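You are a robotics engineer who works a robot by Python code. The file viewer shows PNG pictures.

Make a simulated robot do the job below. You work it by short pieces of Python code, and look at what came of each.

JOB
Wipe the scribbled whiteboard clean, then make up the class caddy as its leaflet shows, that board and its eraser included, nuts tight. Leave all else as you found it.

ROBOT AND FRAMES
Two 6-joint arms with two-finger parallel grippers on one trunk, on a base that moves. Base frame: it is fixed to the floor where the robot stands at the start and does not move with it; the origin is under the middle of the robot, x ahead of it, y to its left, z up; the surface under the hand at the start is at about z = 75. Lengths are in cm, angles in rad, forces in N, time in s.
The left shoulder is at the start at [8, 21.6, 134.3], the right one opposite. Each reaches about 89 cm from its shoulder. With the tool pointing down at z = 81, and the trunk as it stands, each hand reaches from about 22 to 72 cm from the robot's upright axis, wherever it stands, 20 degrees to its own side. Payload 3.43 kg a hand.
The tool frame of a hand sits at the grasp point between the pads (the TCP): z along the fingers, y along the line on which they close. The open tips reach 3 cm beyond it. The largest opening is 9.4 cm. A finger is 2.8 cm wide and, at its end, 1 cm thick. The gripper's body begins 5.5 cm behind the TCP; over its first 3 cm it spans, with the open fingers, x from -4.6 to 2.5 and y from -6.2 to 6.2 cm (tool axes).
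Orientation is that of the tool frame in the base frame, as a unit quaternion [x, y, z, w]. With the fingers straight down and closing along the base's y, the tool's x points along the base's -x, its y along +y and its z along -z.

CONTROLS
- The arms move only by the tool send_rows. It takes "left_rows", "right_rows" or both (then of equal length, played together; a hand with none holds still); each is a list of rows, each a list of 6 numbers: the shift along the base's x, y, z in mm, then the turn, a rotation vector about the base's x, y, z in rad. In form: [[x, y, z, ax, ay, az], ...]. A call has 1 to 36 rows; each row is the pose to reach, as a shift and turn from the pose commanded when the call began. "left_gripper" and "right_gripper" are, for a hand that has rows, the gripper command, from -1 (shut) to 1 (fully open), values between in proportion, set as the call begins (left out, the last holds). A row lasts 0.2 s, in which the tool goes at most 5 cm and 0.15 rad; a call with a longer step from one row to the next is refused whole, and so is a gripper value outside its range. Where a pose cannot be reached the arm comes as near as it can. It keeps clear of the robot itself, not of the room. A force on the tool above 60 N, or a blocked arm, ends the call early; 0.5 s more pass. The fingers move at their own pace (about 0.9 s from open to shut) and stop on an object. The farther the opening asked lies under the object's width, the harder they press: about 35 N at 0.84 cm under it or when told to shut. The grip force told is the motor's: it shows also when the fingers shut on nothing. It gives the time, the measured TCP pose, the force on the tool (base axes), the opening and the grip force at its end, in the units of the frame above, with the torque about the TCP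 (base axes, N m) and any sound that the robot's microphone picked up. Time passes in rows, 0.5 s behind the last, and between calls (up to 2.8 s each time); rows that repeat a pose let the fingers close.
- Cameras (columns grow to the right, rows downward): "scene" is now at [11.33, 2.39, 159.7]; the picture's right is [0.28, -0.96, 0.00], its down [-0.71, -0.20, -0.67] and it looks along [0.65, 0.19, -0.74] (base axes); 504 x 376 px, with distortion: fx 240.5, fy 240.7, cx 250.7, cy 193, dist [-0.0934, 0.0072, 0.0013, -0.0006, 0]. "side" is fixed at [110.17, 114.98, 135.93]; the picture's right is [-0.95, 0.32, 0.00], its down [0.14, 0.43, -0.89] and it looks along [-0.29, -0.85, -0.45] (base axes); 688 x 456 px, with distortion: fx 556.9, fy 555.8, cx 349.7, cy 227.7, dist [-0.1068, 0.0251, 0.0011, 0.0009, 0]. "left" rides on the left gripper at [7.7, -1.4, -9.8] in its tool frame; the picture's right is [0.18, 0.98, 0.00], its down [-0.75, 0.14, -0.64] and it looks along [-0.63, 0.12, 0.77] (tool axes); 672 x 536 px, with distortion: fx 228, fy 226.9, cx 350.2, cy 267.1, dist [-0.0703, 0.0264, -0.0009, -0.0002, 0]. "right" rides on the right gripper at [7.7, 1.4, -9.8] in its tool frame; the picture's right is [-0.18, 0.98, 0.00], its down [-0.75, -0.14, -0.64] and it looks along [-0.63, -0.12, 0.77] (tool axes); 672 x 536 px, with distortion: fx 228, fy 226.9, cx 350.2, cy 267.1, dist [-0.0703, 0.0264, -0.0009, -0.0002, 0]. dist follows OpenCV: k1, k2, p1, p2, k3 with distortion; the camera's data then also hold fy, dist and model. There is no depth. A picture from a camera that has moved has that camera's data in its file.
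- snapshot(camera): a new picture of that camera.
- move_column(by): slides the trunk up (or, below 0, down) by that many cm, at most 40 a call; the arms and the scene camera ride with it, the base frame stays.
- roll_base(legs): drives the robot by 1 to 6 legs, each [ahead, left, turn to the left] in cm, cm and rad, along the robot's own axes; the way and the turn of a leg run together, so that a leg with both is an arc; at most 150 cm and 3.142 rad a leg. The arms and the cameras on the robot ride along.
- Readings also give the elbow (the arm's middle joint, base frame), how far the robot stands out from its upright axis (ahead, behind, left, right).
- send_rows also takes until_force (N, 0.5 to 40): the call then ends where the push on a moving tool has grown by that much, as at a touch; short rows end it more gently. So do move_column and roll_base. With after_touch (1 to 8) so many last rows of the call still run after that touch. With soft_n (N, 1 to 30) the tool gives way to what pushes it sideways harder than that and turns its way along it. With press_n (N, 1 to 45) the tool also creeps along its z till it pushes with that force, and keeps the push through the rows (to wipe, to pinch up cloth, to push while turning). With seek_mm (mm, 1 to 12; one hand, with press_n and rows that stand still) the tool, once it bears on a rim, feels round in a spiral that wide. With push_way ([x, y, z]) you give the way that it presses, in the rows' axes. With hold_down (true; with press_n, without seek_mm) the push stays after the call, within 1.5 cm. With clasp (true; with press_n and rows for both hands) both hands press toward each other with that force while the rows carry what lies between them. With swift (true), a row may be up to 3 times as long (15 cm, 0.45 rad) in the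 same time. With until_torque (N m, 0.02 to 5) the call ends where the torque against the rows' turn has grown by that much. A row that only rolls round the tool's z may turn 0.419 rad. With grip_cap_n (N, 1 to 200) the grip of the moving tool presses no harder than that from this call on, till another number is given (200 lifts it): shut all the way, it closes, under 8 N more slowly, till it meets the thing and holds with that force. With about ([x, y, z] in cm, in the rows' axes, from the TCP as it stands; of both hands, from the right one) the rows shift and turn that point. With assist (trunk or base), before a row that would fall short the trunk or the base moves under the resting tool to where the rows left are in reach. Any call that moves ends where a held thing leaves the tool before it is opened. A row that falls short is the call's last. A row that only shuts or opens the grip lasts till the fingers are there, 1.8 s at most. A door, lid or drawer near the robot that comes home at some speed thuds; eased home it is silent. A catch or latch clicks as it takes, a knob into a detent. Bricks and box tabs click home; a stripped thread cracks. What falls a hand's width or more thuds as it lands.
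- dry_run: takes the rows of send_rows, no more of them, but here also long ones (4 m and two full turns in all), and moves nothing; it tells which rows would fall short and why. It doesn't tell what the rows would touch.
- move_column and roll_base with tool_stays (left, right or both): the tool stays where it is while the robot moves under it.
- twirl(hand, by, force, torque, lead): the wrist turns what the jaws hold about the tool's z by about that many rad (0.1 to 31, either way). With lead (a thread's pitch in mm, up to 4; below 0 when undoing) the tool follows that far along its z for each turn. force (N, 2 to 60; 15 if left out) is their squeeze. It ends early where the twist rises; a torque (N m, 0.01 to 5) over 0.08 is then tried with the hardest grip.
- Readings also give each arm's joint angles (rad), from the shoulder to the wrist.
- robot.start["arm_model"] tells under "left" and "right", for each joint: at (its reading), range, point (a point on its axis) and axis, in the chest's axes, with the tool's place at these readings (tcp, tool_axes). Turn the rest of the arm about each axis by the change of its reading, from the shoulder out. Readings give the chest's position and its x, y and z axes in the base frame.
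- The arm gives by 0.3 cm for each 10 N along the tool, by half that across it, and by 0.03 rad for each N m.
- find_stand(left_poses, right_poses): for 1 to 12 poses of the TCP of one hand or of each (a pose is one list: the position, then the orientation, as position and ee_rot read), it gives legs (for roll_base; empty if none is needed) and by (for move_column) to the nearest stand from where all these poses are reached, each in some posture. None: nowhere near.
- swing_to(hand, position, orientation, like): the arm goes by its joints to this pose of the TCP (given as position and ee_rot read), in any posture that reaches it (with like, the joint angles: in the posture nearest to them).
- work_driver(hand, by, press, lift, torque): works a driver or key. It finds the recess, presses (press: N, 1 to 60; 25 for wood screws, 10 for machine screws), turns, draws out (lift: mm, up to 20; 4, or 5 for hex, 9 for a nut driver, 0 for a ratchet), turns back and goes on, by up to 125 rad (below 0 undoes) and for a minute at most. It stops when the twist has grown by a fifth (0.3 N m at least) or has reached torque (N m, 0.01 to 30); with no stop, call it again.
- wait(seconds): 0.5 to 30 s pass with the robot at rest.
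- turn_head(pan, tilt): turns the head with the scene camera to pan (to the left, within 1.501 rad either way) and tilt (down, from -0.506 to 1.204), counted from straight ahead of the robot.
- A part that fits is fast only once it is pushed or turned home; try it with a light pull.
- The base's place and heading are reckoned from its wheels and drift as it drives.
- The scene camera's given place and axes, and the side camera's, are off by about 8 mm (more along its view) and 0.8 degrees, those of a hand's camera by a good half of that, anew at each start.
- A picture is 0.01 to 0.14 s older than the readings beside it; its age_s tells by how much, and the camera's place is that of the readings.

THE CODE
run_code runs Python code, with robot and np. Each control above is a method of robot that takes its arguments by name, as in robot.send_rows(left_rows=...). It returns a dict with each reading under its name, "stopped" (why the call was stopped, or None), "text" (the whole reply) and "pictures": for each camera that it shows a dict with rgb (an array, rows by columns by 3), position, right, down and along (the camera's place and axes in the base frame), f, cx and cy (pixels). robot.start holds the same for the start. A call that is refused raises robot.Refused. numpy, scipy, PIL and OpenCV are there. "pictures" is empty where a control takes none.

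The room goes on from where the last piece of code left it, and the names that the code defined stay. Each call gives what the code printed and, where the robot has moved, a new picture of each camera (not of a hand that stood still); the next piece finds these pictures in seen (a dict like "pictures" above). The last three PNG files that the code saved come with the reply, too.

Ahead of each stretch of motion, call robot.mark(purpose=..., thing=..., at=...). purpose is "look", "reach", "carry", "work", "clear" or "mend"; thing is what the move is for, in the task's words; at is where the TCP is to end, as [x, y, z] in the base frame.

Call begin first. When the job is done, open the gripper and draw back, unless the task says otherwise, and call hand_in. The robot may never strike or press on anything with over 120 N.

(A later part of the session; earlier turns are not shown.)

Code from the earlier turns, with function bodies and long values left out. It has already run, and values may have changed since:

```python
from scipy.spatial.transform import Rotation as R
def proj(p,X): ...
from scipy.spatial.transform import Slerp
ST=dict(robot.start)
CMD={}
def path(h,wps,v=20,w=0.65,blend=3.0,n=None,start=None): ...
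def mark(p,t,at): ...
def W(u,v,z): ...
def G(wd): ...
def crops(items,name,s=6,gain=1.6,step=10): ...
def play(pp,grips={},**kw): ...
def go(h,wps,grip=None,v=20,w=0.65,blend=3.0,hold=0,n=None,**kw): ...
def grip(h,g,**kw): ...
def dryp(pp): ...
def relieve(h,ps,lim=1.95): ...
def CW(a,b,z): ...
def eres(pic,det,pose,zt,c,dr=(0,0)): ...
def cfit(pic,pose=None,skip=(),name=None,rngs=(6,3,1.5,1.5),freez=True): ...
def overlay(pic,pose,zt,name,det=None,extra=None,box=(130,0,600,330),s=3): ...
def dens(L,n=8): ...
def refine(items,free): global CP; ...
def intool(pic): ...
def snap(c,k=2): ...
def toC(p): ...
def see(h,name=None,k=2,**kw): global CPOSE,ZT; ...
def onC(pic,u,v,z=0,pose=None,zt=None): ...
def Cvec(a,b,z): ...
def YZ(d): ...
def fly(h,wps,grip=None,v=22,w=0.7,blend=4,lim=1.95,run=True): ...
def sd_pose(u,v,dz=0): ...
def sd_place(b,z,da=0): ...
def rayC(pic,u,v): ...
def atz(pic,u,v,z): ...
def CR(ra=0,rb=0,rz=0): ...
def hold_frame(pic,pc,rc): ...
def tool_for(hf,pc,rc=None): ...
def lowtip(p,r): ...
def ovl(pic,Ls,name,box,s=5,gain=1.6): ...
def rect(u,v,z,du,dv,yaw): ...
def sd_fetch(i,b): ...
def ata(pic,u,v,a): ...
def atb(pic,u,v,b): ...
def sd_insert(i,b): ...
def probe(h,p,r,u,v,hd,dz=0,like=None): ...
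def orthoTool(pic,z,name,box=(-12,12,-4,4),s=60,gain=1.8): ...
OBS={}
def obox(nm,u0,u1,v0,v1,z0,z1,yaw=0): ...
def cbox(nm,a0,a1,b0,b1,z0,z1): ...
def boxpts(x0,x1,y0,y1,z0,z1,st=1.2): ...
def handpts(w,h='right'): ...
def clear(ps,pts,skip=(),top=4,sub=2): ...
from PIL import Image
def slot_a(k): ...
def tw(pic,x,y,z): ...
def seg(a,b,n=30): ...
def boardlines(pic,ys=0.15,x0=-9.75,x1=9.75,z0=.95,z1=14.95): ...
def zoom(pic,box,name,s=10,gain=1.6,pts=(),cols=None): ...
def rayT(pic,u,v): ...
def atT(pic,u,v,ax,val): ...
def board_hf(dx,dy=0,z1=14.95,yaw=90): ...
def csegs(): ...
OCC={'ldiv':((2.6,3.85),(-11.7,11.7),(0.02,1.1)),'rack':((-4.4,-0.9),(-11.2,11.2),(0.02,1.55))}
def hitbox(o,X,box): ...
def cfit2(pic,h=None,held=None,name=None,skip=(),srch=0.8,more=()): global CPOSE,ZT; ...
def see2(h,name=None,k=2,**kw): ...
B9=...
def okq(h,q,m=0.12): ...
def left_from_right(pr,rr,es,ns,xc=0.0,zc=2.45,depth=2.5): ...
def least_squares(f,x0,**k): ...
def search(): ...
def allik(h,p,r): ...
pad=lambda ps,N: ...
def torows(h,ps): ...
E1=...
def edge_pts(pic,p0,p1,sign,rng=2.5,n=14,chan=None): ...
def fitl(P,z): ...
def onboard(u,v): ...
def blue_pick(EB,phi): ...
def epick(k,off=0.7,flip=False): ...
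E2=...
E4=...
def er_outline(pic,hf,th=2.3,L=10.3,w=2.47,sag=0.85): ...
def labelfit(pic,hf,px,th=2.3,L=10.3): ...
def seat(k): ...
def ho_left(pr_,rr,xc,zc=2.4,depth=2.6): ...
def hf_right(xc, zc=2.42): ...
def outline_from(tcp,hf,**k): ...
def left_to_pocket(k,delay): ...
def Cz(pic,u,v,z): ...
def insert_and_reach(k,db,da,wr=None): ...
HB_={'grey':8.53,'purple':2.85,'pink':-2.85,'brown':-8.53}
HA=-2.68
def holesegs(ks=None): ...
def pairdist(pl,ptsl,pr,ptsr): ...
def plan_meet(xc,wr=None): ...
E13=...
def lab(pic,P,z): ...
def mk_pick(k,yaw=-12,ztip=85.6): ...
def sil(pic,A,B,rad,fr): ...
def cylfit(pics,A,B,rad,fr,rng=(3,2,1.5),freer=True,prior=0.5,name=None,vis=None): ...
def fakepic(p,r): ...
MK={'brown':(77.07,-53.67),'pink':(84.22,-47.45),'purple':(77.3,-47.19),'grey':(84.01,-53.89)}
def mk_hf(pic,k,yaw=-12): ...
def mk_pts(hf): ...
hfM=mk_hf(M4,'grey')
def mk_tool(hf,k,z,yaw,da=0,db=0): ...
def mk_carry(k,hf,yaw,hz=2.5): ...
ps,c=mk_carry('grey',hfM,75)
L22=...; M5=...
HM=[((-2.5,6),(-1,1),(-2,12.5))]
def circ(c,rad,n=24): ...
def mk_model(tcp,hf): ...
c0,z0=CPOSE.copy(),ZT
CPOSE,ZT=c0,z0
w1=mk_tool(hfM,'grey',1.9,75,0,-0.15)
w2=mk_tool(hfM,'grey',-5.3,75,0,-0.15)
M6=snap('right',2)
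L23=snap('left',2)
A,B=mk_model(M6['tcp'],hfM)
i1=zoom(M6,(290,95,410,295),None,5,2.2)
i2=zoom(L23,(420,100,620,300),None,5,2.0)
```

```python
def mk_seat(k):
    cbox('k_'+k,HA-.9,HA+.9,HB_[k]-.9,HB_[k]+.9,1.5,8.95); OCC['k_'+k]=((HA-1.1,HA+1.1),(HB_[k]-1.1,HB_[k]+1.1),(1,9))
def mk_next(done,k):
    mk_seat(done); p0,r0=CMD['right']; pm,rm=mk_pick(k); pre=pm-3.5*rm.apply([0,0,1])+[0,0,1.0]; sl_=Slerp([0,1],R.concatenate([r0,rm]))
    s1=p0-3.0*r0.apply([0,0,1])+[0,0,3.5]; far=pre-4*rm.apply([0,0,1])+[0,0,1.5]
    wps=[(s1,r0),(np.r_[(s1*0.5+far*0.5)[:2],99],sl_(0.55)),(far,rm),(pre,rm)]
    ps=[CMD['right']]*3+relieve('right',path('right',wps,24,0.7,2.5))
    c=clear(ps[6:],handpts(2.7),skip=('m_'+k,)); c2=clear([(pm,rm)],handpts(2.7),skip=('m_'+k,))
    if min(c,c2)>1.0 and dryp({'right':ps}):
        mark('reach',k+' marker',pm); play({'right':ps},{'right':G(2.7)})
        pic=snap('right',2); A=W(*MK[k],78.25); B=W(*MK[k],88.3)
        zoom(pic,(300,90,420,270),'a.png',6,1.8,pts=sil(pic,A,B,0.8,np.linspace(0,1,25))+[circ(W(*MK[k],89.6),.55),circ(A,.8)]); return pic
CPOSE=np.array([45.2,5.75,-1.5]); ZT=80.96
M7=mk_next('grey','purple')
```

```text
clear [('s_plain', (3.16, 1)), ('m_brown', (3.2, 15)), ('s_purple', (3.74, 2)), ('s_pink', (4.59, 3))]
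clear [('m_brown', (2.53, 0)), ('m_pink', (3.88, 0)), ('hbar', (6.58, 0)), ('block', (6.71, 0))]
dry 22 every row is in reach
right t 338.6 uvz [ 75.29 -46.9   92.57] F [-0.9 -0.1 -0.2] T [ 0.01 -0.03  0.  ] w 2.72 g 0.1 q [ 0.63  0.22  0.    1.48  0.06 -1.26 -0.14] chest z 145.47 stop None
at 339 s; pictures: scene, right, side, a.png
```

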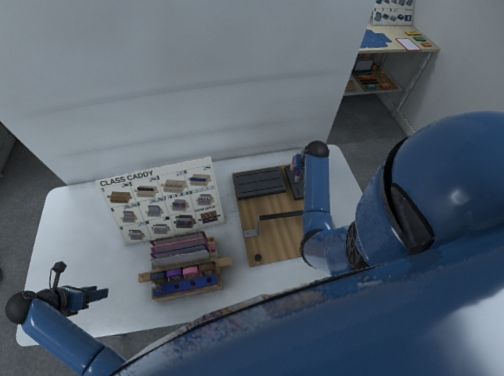

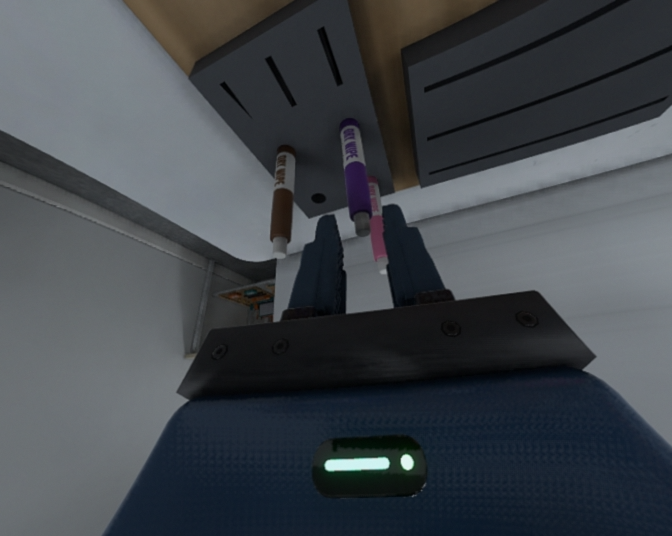

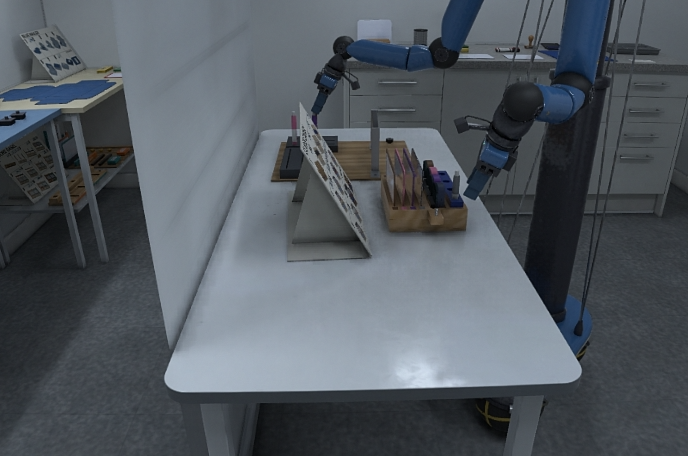

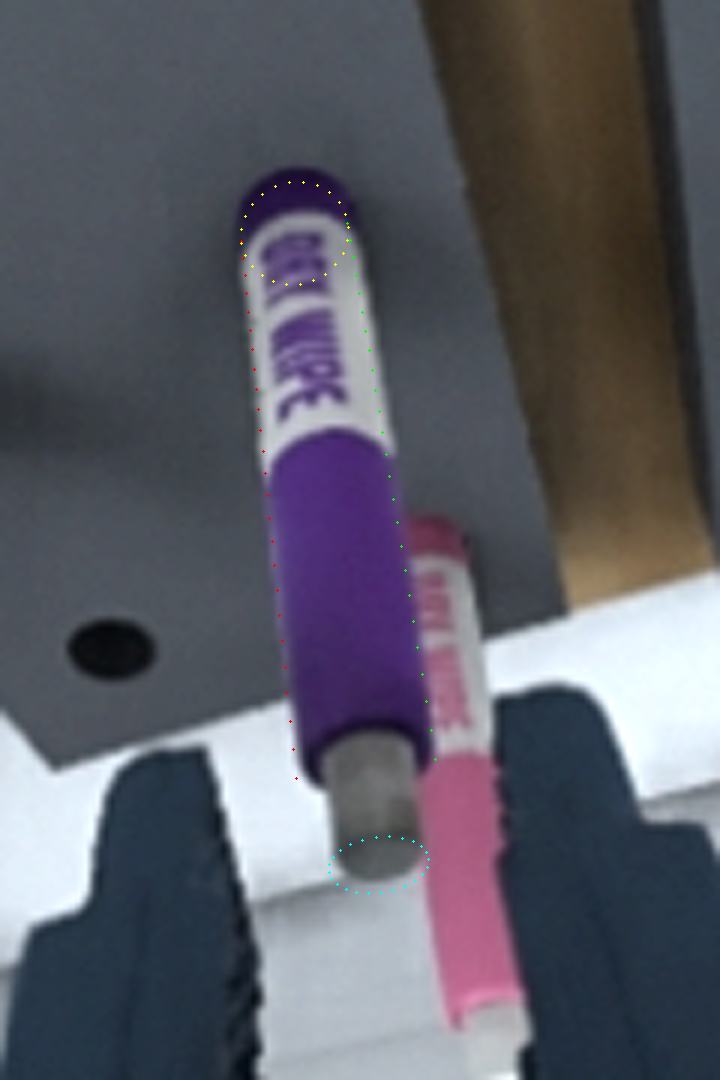

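```python
def mk_take(k,yaw):
    global hfM
    pm,rm=mk_pick(k); go('right',[(pm,rm)],v=9); grip('right',-1)
    assert 1.3<ST['right_gripper_width']<1.8
    pic=snap('right',2); hfM=mk_hf(pic,k); hfM[0][1]=0; print(hfM[0])
    ps,c=mk_carry(k,hfM,yaw)
    if c>1.2 and dryp({'right':ps}):
        mark('carry',k+' marker',mk_tool(hfM,k,-5,yaw)[0]); play({'right':ps}); del OBS['m_'+k]
        return mk_look(k)
def mk_look(k):
    global CPOSE,ZT
    pr=snap('right',2); pl=snap('left',2); free=[j for j in HB_ if 'k_'+j not in OCC]
    cfit2(pr,'right',HM,more=holesegs(free),srch=0.5)
    A,B=mk_model(pr['tcp'],hfM); print('nose',toC(A).round(2),'top',toC(B).round(2))
    i1=zoom(pr,(315,95,385,215),None,8,2.2,pts=sil(pr,A,B,0.8,np.linspace(0,.7,25))+[circ(CW(HA,HB_[k],1.5),.955),circ(A,.45)])
    c0,z0=CPOSE.copy(),ZT; CPOSE,ZT=np.array([45.17,5.54,-1.62]),80.87; print('left cam',toC(A).round(2))
    u=int(proj(pl,CW(HA,HB_[k],1.5))[0,0]); v=int(proj(pl,CW(HA,HB_[k],1.5))[0,1])
    i2=zoom(pl,(u-25,v-60,u+85,v+60),None,8,2.2,pts=sil(pl,A,B,0.8,np.linspace(0,.7,25))+[circ(CW(HA,HB_[k],1.5),.955),circ(A,.45)]); CPOSE,ZT=c0,z0
    Image.fromarray(np.hstack([i1,i2])).save('a.png'); return pr,pl
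MK['purple']=(77.15,-47.14)
M8=mk_take('purple',75)
```

```text
right t 340.0 uvz [ 76.48 -47.03  88.23] F [ 1.1 -0.3 -0.6] T [-0.03  0.03  0.01] w 2.72 g 0.1 q [ 0.62  0.26  0.    1.28  0.05 -1.11 -0.14] chest z 145.47 stop None
right t 340.8 uvz [ 76.58 -47.14  88.37] F [-0.7  0.3  1.1] T [-0.03  0.03 -0.01] w 1.5 g 35.0 q [ 0.62  0.26  0.    1.28  0.05 -1.12 -0.14] chest z 145.47 stop None
[ 4.679  0.    11.661]
clear [('s_plain', (2.13, 11)), ('p_purple', (2.14, 14)), ('hlegL', (2.7, 6)), ('s_purple', (2.76, 11))]
clear [('m_brown', (3.12, 0)), ('m_pink', (4.0, 0)), ('k_grey', (4.69, 19)), ('p_purple', (6.55, 19))]
dry 20 every row is in reach
right t 345.2 uvz [42.3   7.91 96.08] F [0.7 0.2 0.3] T [ 0.01  0.02 -0.02] w 1.5 g 35.1 q [-0.86 -0.06  0.    1.92  0.05 -1.42 -0.14] chest z 145.47 stop None
caddy [45.26  5.85 -1.42] 81.01 moved [0.06 0.11 0.08 0.05] n 97 of 103 med 0.21 sd [0.007 0.018 0.067 0.042]
tcp in caddy [-3.03  2.05 15.  ] rot [ 15.54 -22.04  73.79]
nose [-2.76  2.72  2.46] top [-2.81  2.68 14.96]
left cam [-2.69  3.02  2.6 ]
at 345 s; pictures: scene, right, side, a.png
```

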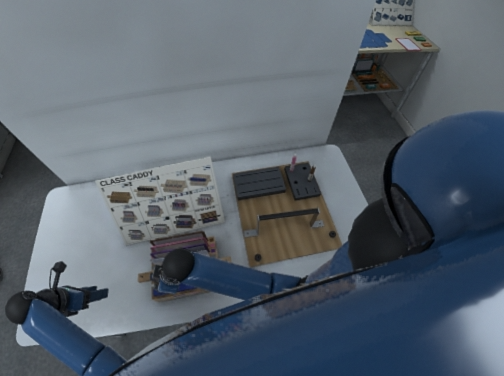

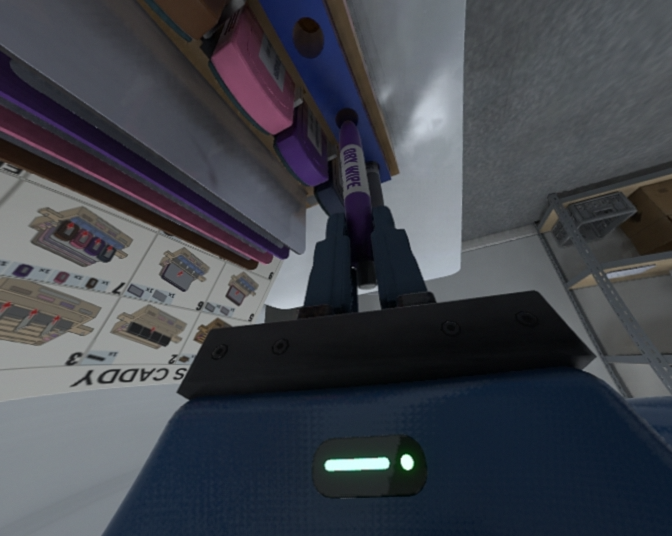

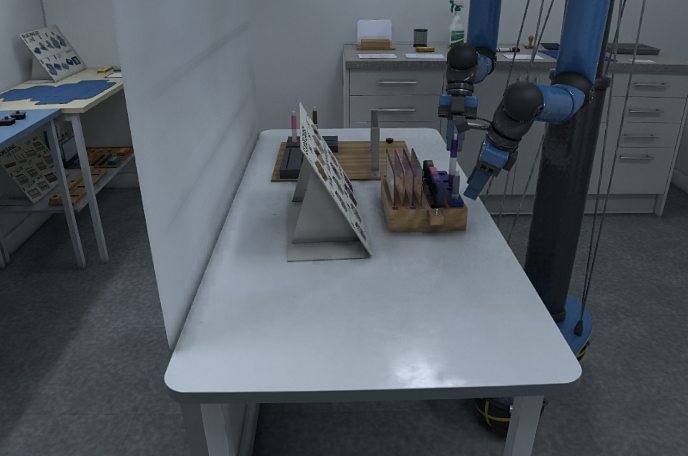

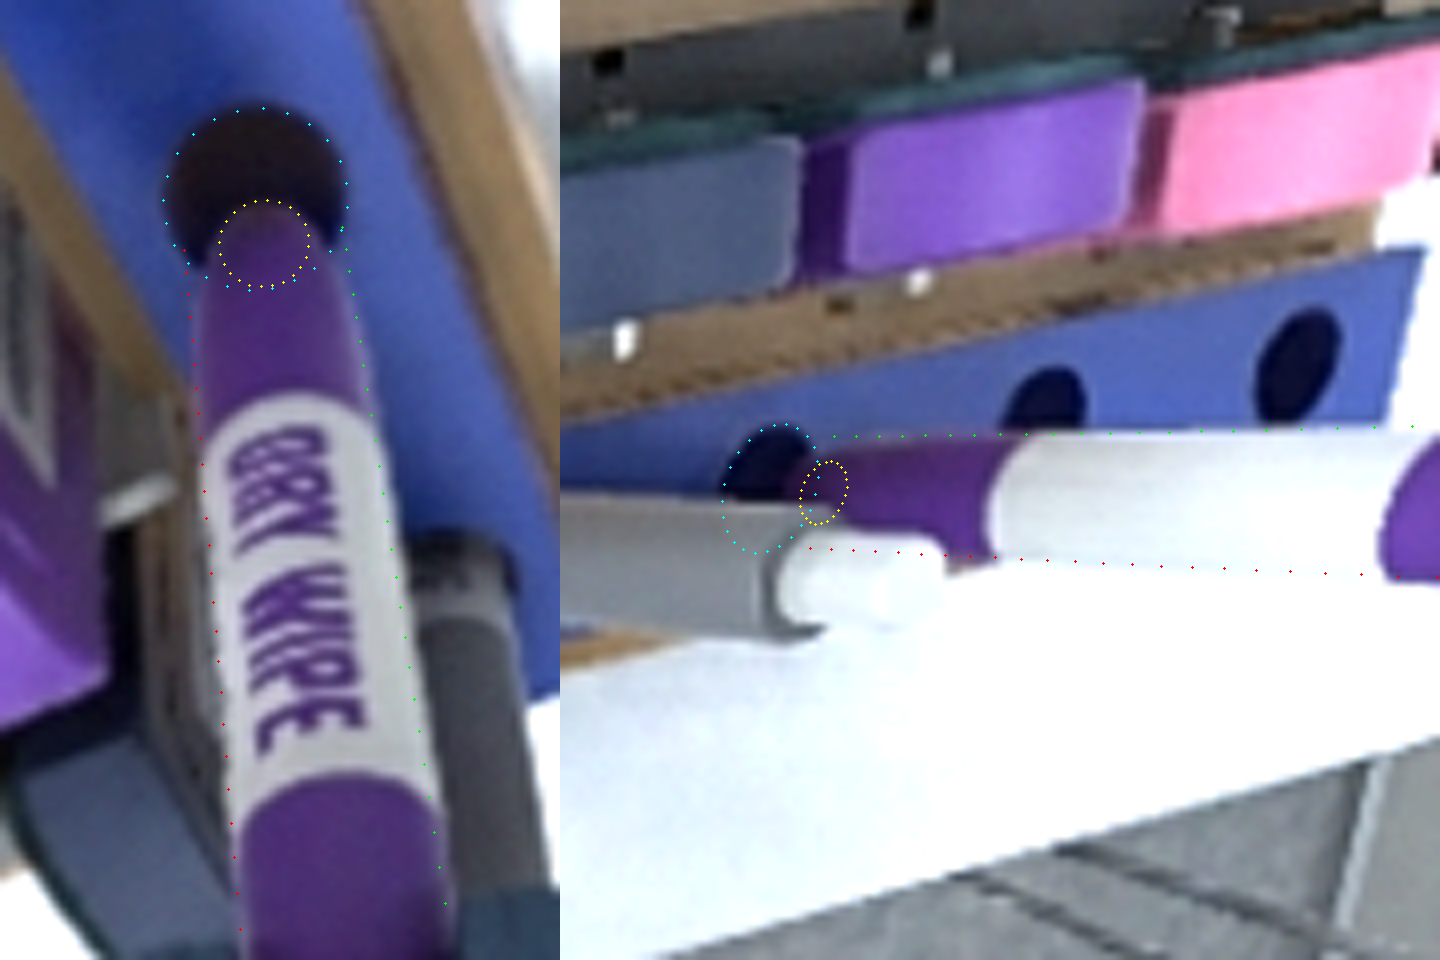

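```python
def mk_insert(k,yaw,da=0,db=-0.17):
    w1=mk_tool(hfM,k,1.9,yaw,da,db); w2=mk_tool(hfM,k,-5.3,yaw,da,db)
    go('right',[w1,w2],v=4,w=0.2,blend=0,until_force=4)
    pic=snap('right',1); A,B=mk_model(pic['tcp'],hfM); print('nose',toC(A).round(2)); return toC(A)[2]<-4.6
if mk_insert('purple',75): M9=mk_next('purple','pink')
```

```text
right t 349.2 uvz [42.58  7.92 88.55] F [-0.3 -0.6  1.8] T [-0.05  0.01  0.01] w 1.5 g 35.2 q [-0.85 -0.07  0.    1.69  0.07 -1.2  -0.17] chest z 145.47 stop stopped in row 12 (right hand): the force on the tool changed by as much as was asked; the commanded pose now lies on the row's line, as far along as the tool got
  | stopped in row 12 (right hand): the force on the tool changed by as much as was asked; the commanded pose now lies on the row's line, as far along as the tool got
nose [-2.66  2.78 -5.08]
clear [('s_plain', (2.76, 1)), ('s_purple', (3.4, 1)), ('s_pink', (4.29, 2)), ('m_brown', (4.37, 15))]
clear [('m_brown', (3.21, 0)), ('block', (6.71, 0)), ('brack', (7.31, 0)), ('tray', (9.21, 0))]
dry 22 every row is in reach
right t 354.5 uvz [ 82.07 -47.04  92.59] F [0.  0.  0.5] T [0. 0. 0.] w 2.7 g 0.1 q [ 0.58  0.42  0.    1.19  0.04 -1.17 -0.1 ] chest z 145.47 stop None
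at 354 s; pictures: scene, right, side, a.png
```

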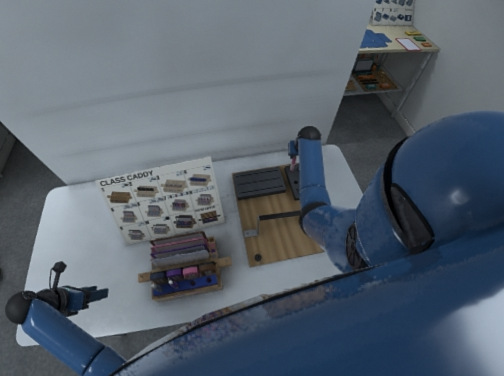

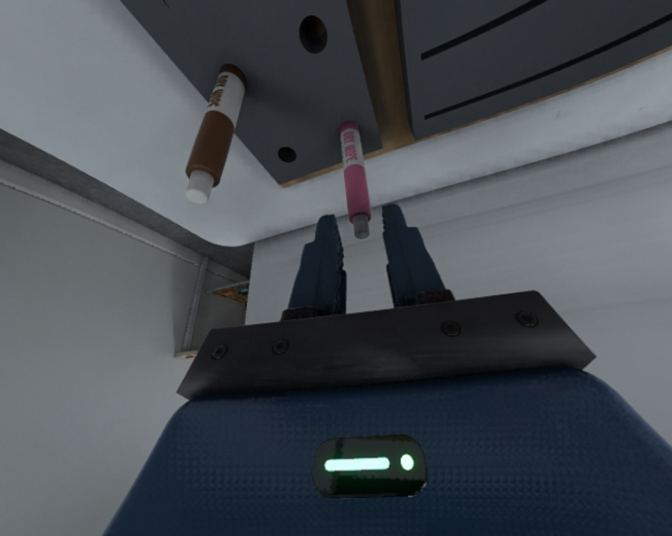

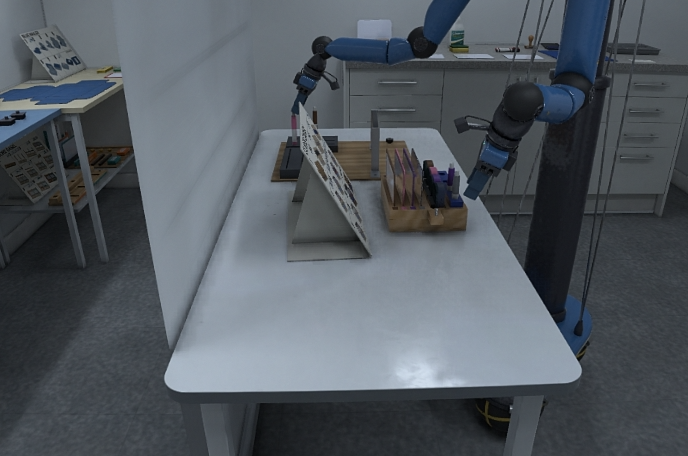

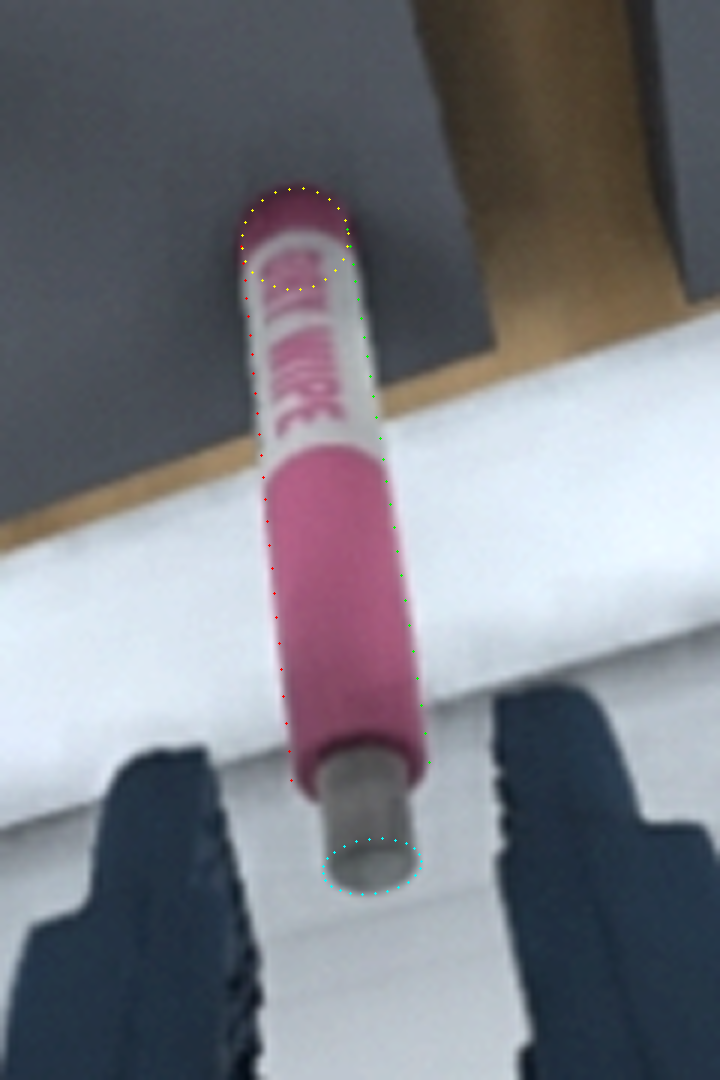

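```python
M10=mk_take('pink',75)
```

```text
right t 355.7 uvz [ 83.5  -47.36  88.33] F [-0.2 -0.1  0.4] T [-0.02 -0.01  0.01] w 2.7 g 0.1 q [ 0.58  0.5   0.    0.92  0.04 -0.98 -0.1 ] chest z 145.47 stop None
right t 356.5 uvz [ 83.52 -47.35  88.3 ] F [-0.7  0.   0. ] T [0.02 0.03 0.01] w 1.49 g 35.1 q [ 0.58  0.5   0.    0.91  0.04 -0.98 -0.1 ] chest z 145.47 stop None
[ 4.688  0.    11.669]
clear [('p_pink', (2.07, 14)), ('s_plain', (2.54, 12)), ('p_brown', (2.92, 14)), ('hlegL', (3.67, 7))]
clear [('m_brown', (4.19, 0)), ('k_purple', (4.73, 19)), ('p_pink', (6.6, 19)), ('p_brown', (6.93, 19))]
dry 20 every row is in reach
right t 360.9 uvz [42.29  2.27 96.13] F [0.6 1.1 0.3] T [ 0.01 -0.02 -0.01] w 1.48 g 35.1 q [-0.77 -0.19  0.    2.05  0.09 -1.43 -0.22] chest z 145.47 stop None
caddy [45.11  5.77 -1.61] 81.13 moved [-0.16 -0.1  -0.19  0.12] n 167 of 192 med 0.31 sd [0.005 0.005 0.032 0.015]
tcp in caddy [-2.69 -3.46 14.91] rot [ 15.57 -21.95  73.78]
nose [-2.46 -2.81  2.36] top [-2.51 -2.81 14.86]
left cam [-2.53 -2.58  2.62]
at 361 s; pictures: scene, right, side, a.png
```

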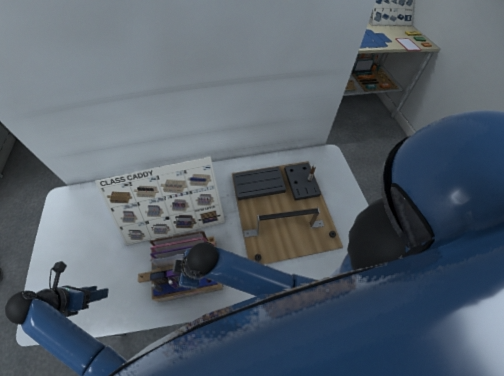

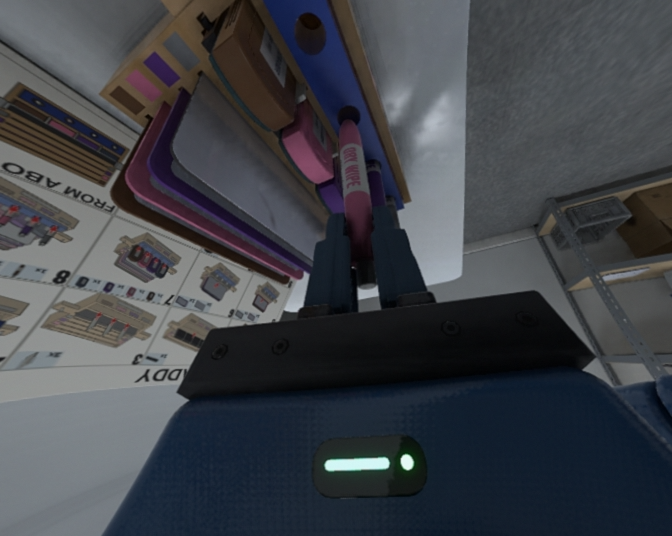

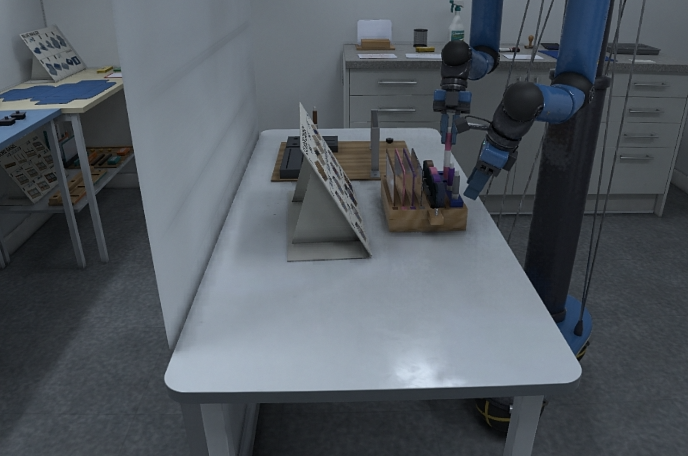

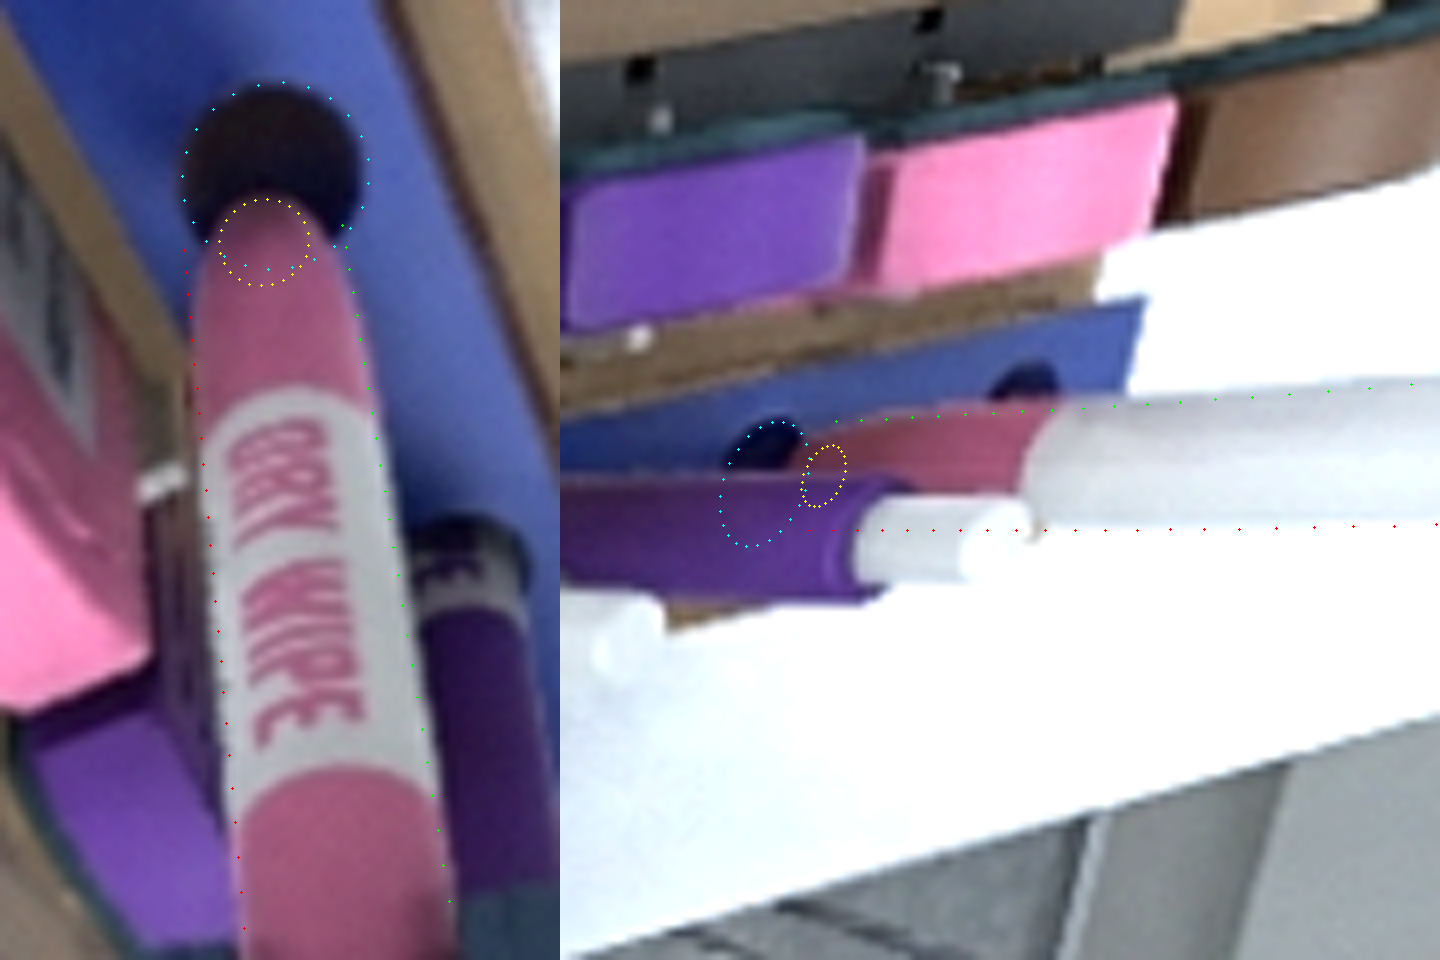

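```python
if mk_insert('pink',75,0.03,-0.15): M11=mk_next('pink','brown')
```

```text
right t 364.9 uvz [42.11  2.14 88.5 ] F [0.5 0.  1.7] T [-0.06 -0.01  0.02] w 1.48 g 34.8 q [-0.77 -0.21  0.    1.83  0.11 -1.2  -0.24] chest z 145.47 stop stopped in row 12 (right hand): the force on the tool changed by as much as was asked; the commanded pose now lies on the row's line, as far along as the tool got
  | stopped in row 12 (right hand): the force on the tool changed by as much as was asked; the commanded pose now lies on the row's line, as far along as the tool got
nose [-2.78 -2.97 -5.21]
clear [('s_plain', (3.89, 0)), ('s_purple', (5.19, 1)), ('hlegL', (5.25, 4)), ('hbar', (5.32, 4))]
clear [('block', (6.71, 0)), ('hlegR', (7.21, 0)), ('hbar', (7.27, 0)), ('tray', (9.21, 0))]
dry 21 every row is in reach
right t 369.9 uvz [ 74.99 -53.2   92.62] F [ 0.5  0.5 -1.1] T [0.01 0.01 0.  ] w 2.7 g 0.2 q [ 0.76  0.29  0.    1.38  0.12 -1.25 -0.29] chest z 145.47 stop None
at 370 s; pictures: scene, right, side, a.png
```

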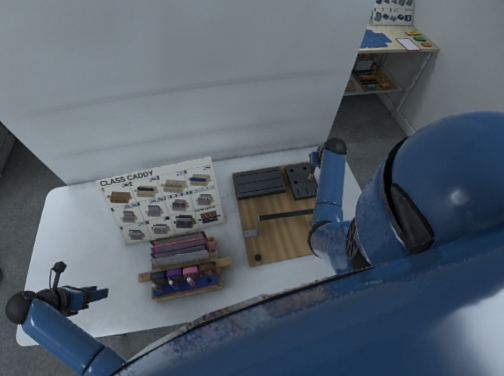

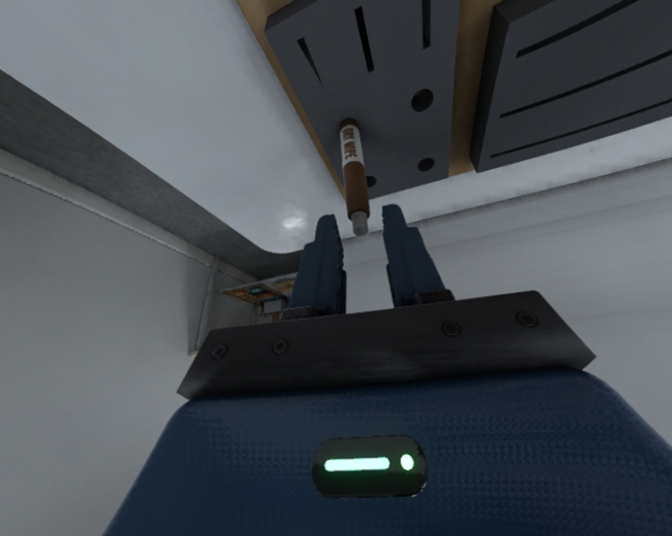

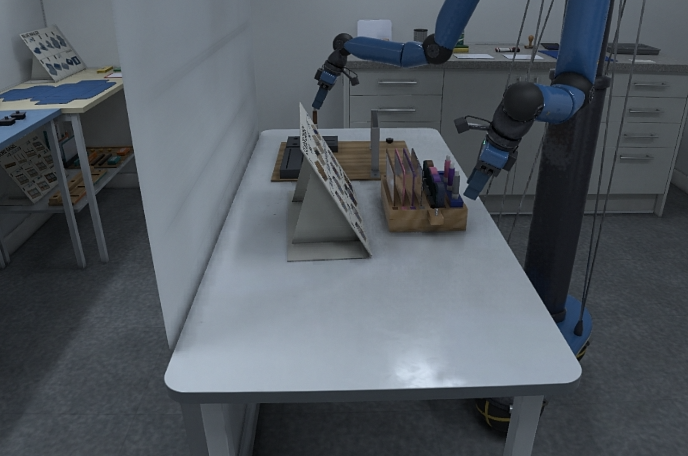

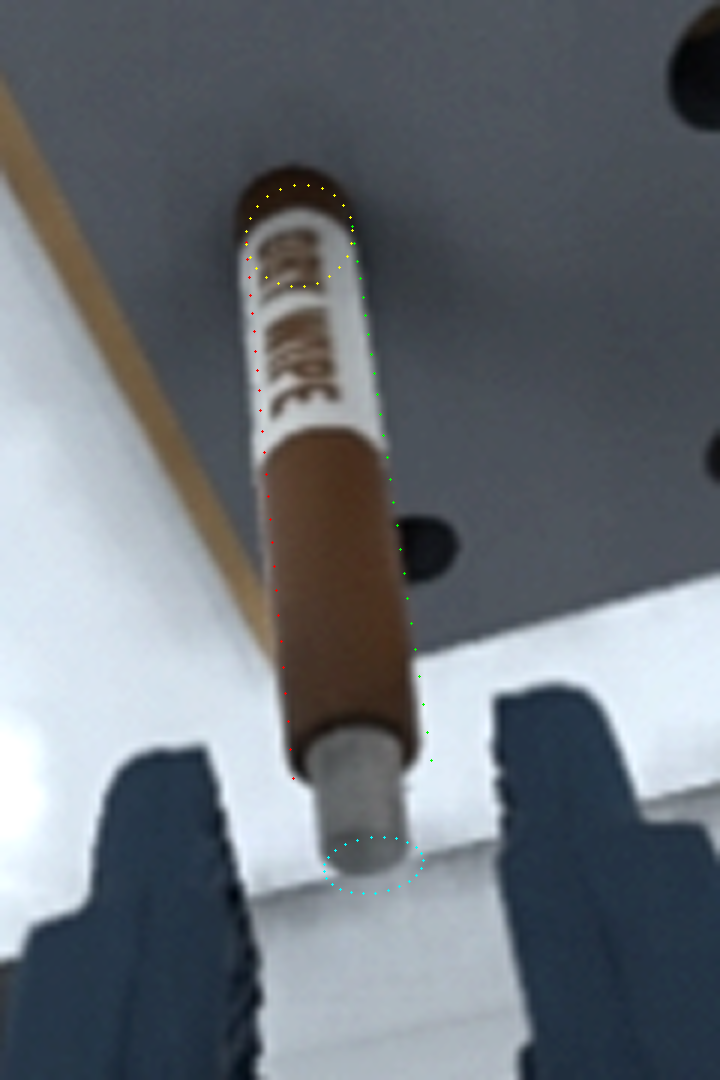

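```python
CPOSE=np.array([45.18,5.78,-1.52]); ZT=81.0
MK['brown']=(76.95,-53.73)
M12=mk_take('brown',75)
```

```text
right t 371.3 uvz [ 76.39 -53.55  88.4 ] F [ 0.2 -0.1 -0.2] T [ 0.02 -0.01 -0.03] w 2.7 g 0.2 q [ 0.76  0.35  0.    1.17  0.13 -1.09 -0.3 ] chest z 145.47 stop None
right t 372.1 uvz [ 76.41 -53.55  88.36] F [-0.3 -0.6 -0.1] T [-0.01 -0.01 -0.01] w 1.51 g 35.6 q [ 0.76  0.35  0.    1.16  0.13 -1.09 -0.3 ] chest z 145.47 stop None
[ 4.733  0.    11.678]
clear [('hbar', (2.11, 6)), ('hlegL', (2.13, 7)), ('p_brown', (2.17, 13)), ('p_pink', (3.82, 13))]
clear [('k_pink', (4.59, 18)), ('p_brown', (6.6, 18)), ('s_plain', (7.17, 18)), ('hlegR', (7.71, 0))]
dry 19 every row is in reach
right t 376.2 uvz [42.08 -3.52 96.23] F [ 0.4 -0.2 -0.2] T [ 0.01 -0.01  0.  ] w 1.5 g 34.7 q [-0.65 -0.34  0.    2.17  0.15 -1.42 -0.34] chest z 145.47 stop None
caddy [45.2   5.83 -1.43] 80.96 moved [ 0.01  0.05  0.09 -0.04] n 175 of 206 med 0.23 sd [0.007 0.009 0.035 0.019]
tcp in caddy [-2.94 -9.32 15.17] rot [ 15.94 -21.68  73.35]
nose [-2.81 -8.67  2.58] top [-2.81 -8.73 15.08]
left cam [-2.76 -8.39  2.68]
at 376 s; pictures: scene, right, side, a.png
```

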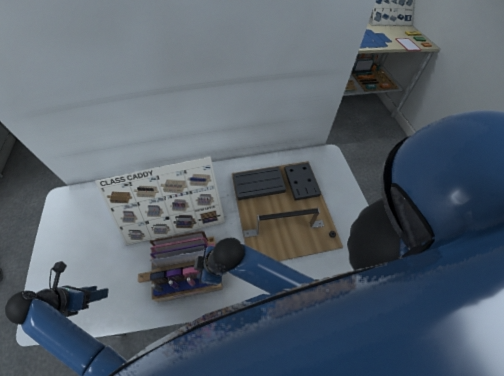

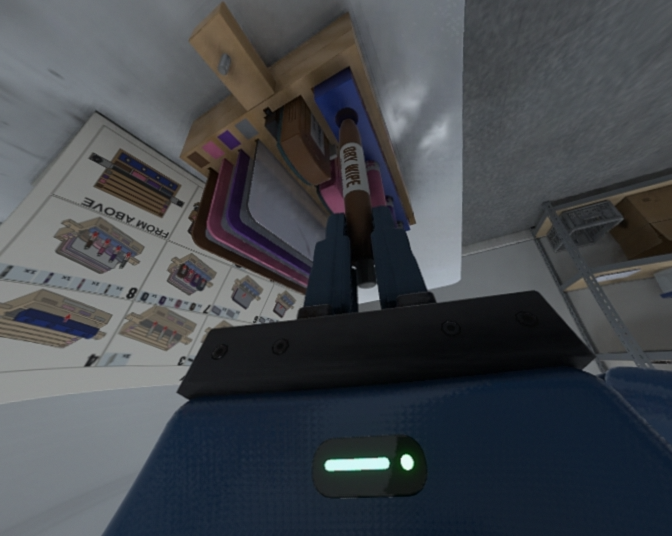

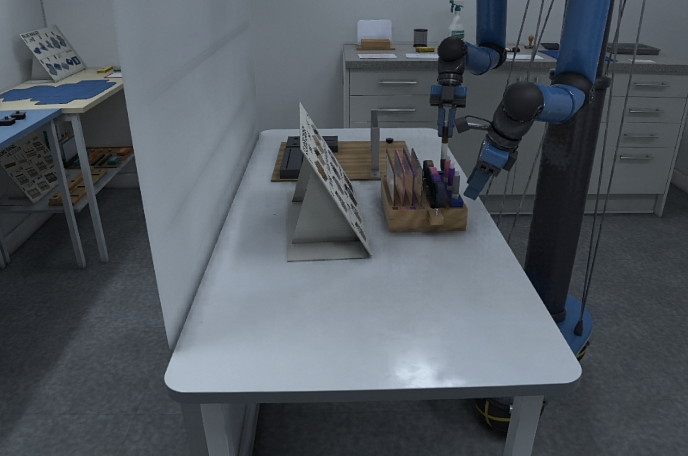

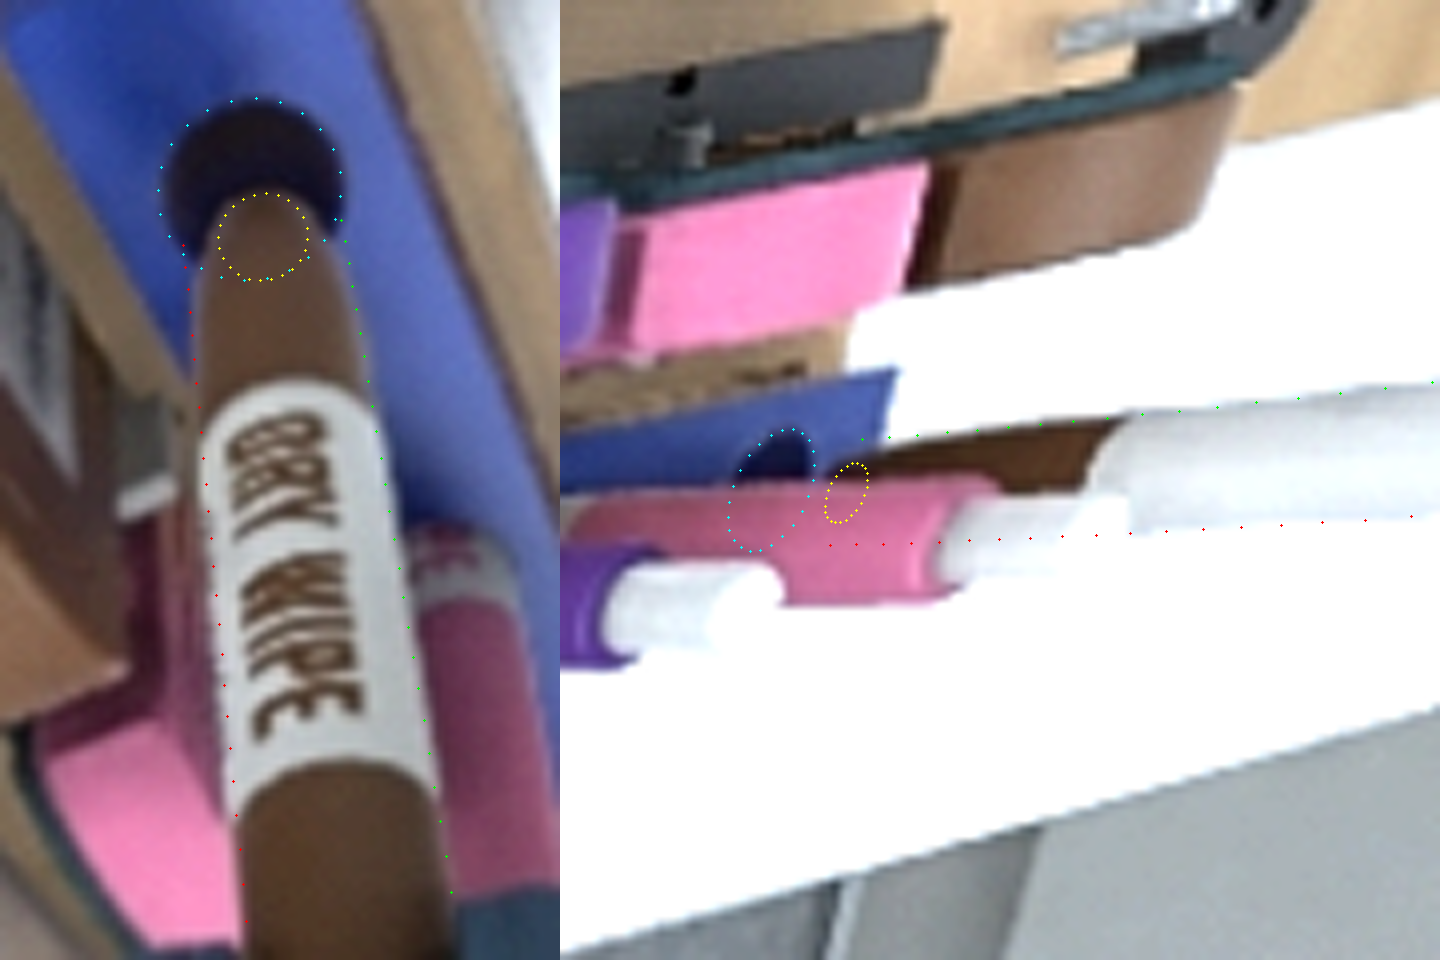

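```python
ok=mk_insert('brown',75,-0.02,-0.13)
crops([(E4,0,0,260,110)],'a.png',s=5,gain=1.6)
crops([(E1,390,70,540,310),(B9,500,140,672,260)],'b.png',s=4,gain=1.6)
crops([(E2,450,70,672,270),(E13,520,220,672,380)],'c.png',s=4,gain=1.6)
```

```text
right t 380.2 uvz [42.2  -3.31 88.52] F [ 0.3 -0.3  1.6] T [-0.04  0.02  0.02] w 1.5 g 34.8 q [-0.65 -0.34  0.    1.93  0.16 -1.19 -0.37] chest z 145.46 stop stopped in row 12 (right hand): the force on the tool changed by as much as was asked; the commanded pose now lies on the row's line, as far along as the tool got
  | stopped in row 12 (right hand): the force on the tool changed by as much as was asked; the commanded pose now lies on the row's line, as far along as the tool got
nose [-2.7  -8.52 -5.04]
at 380 s; pictures: scene, right, side, a.png, b.png, c.png
```

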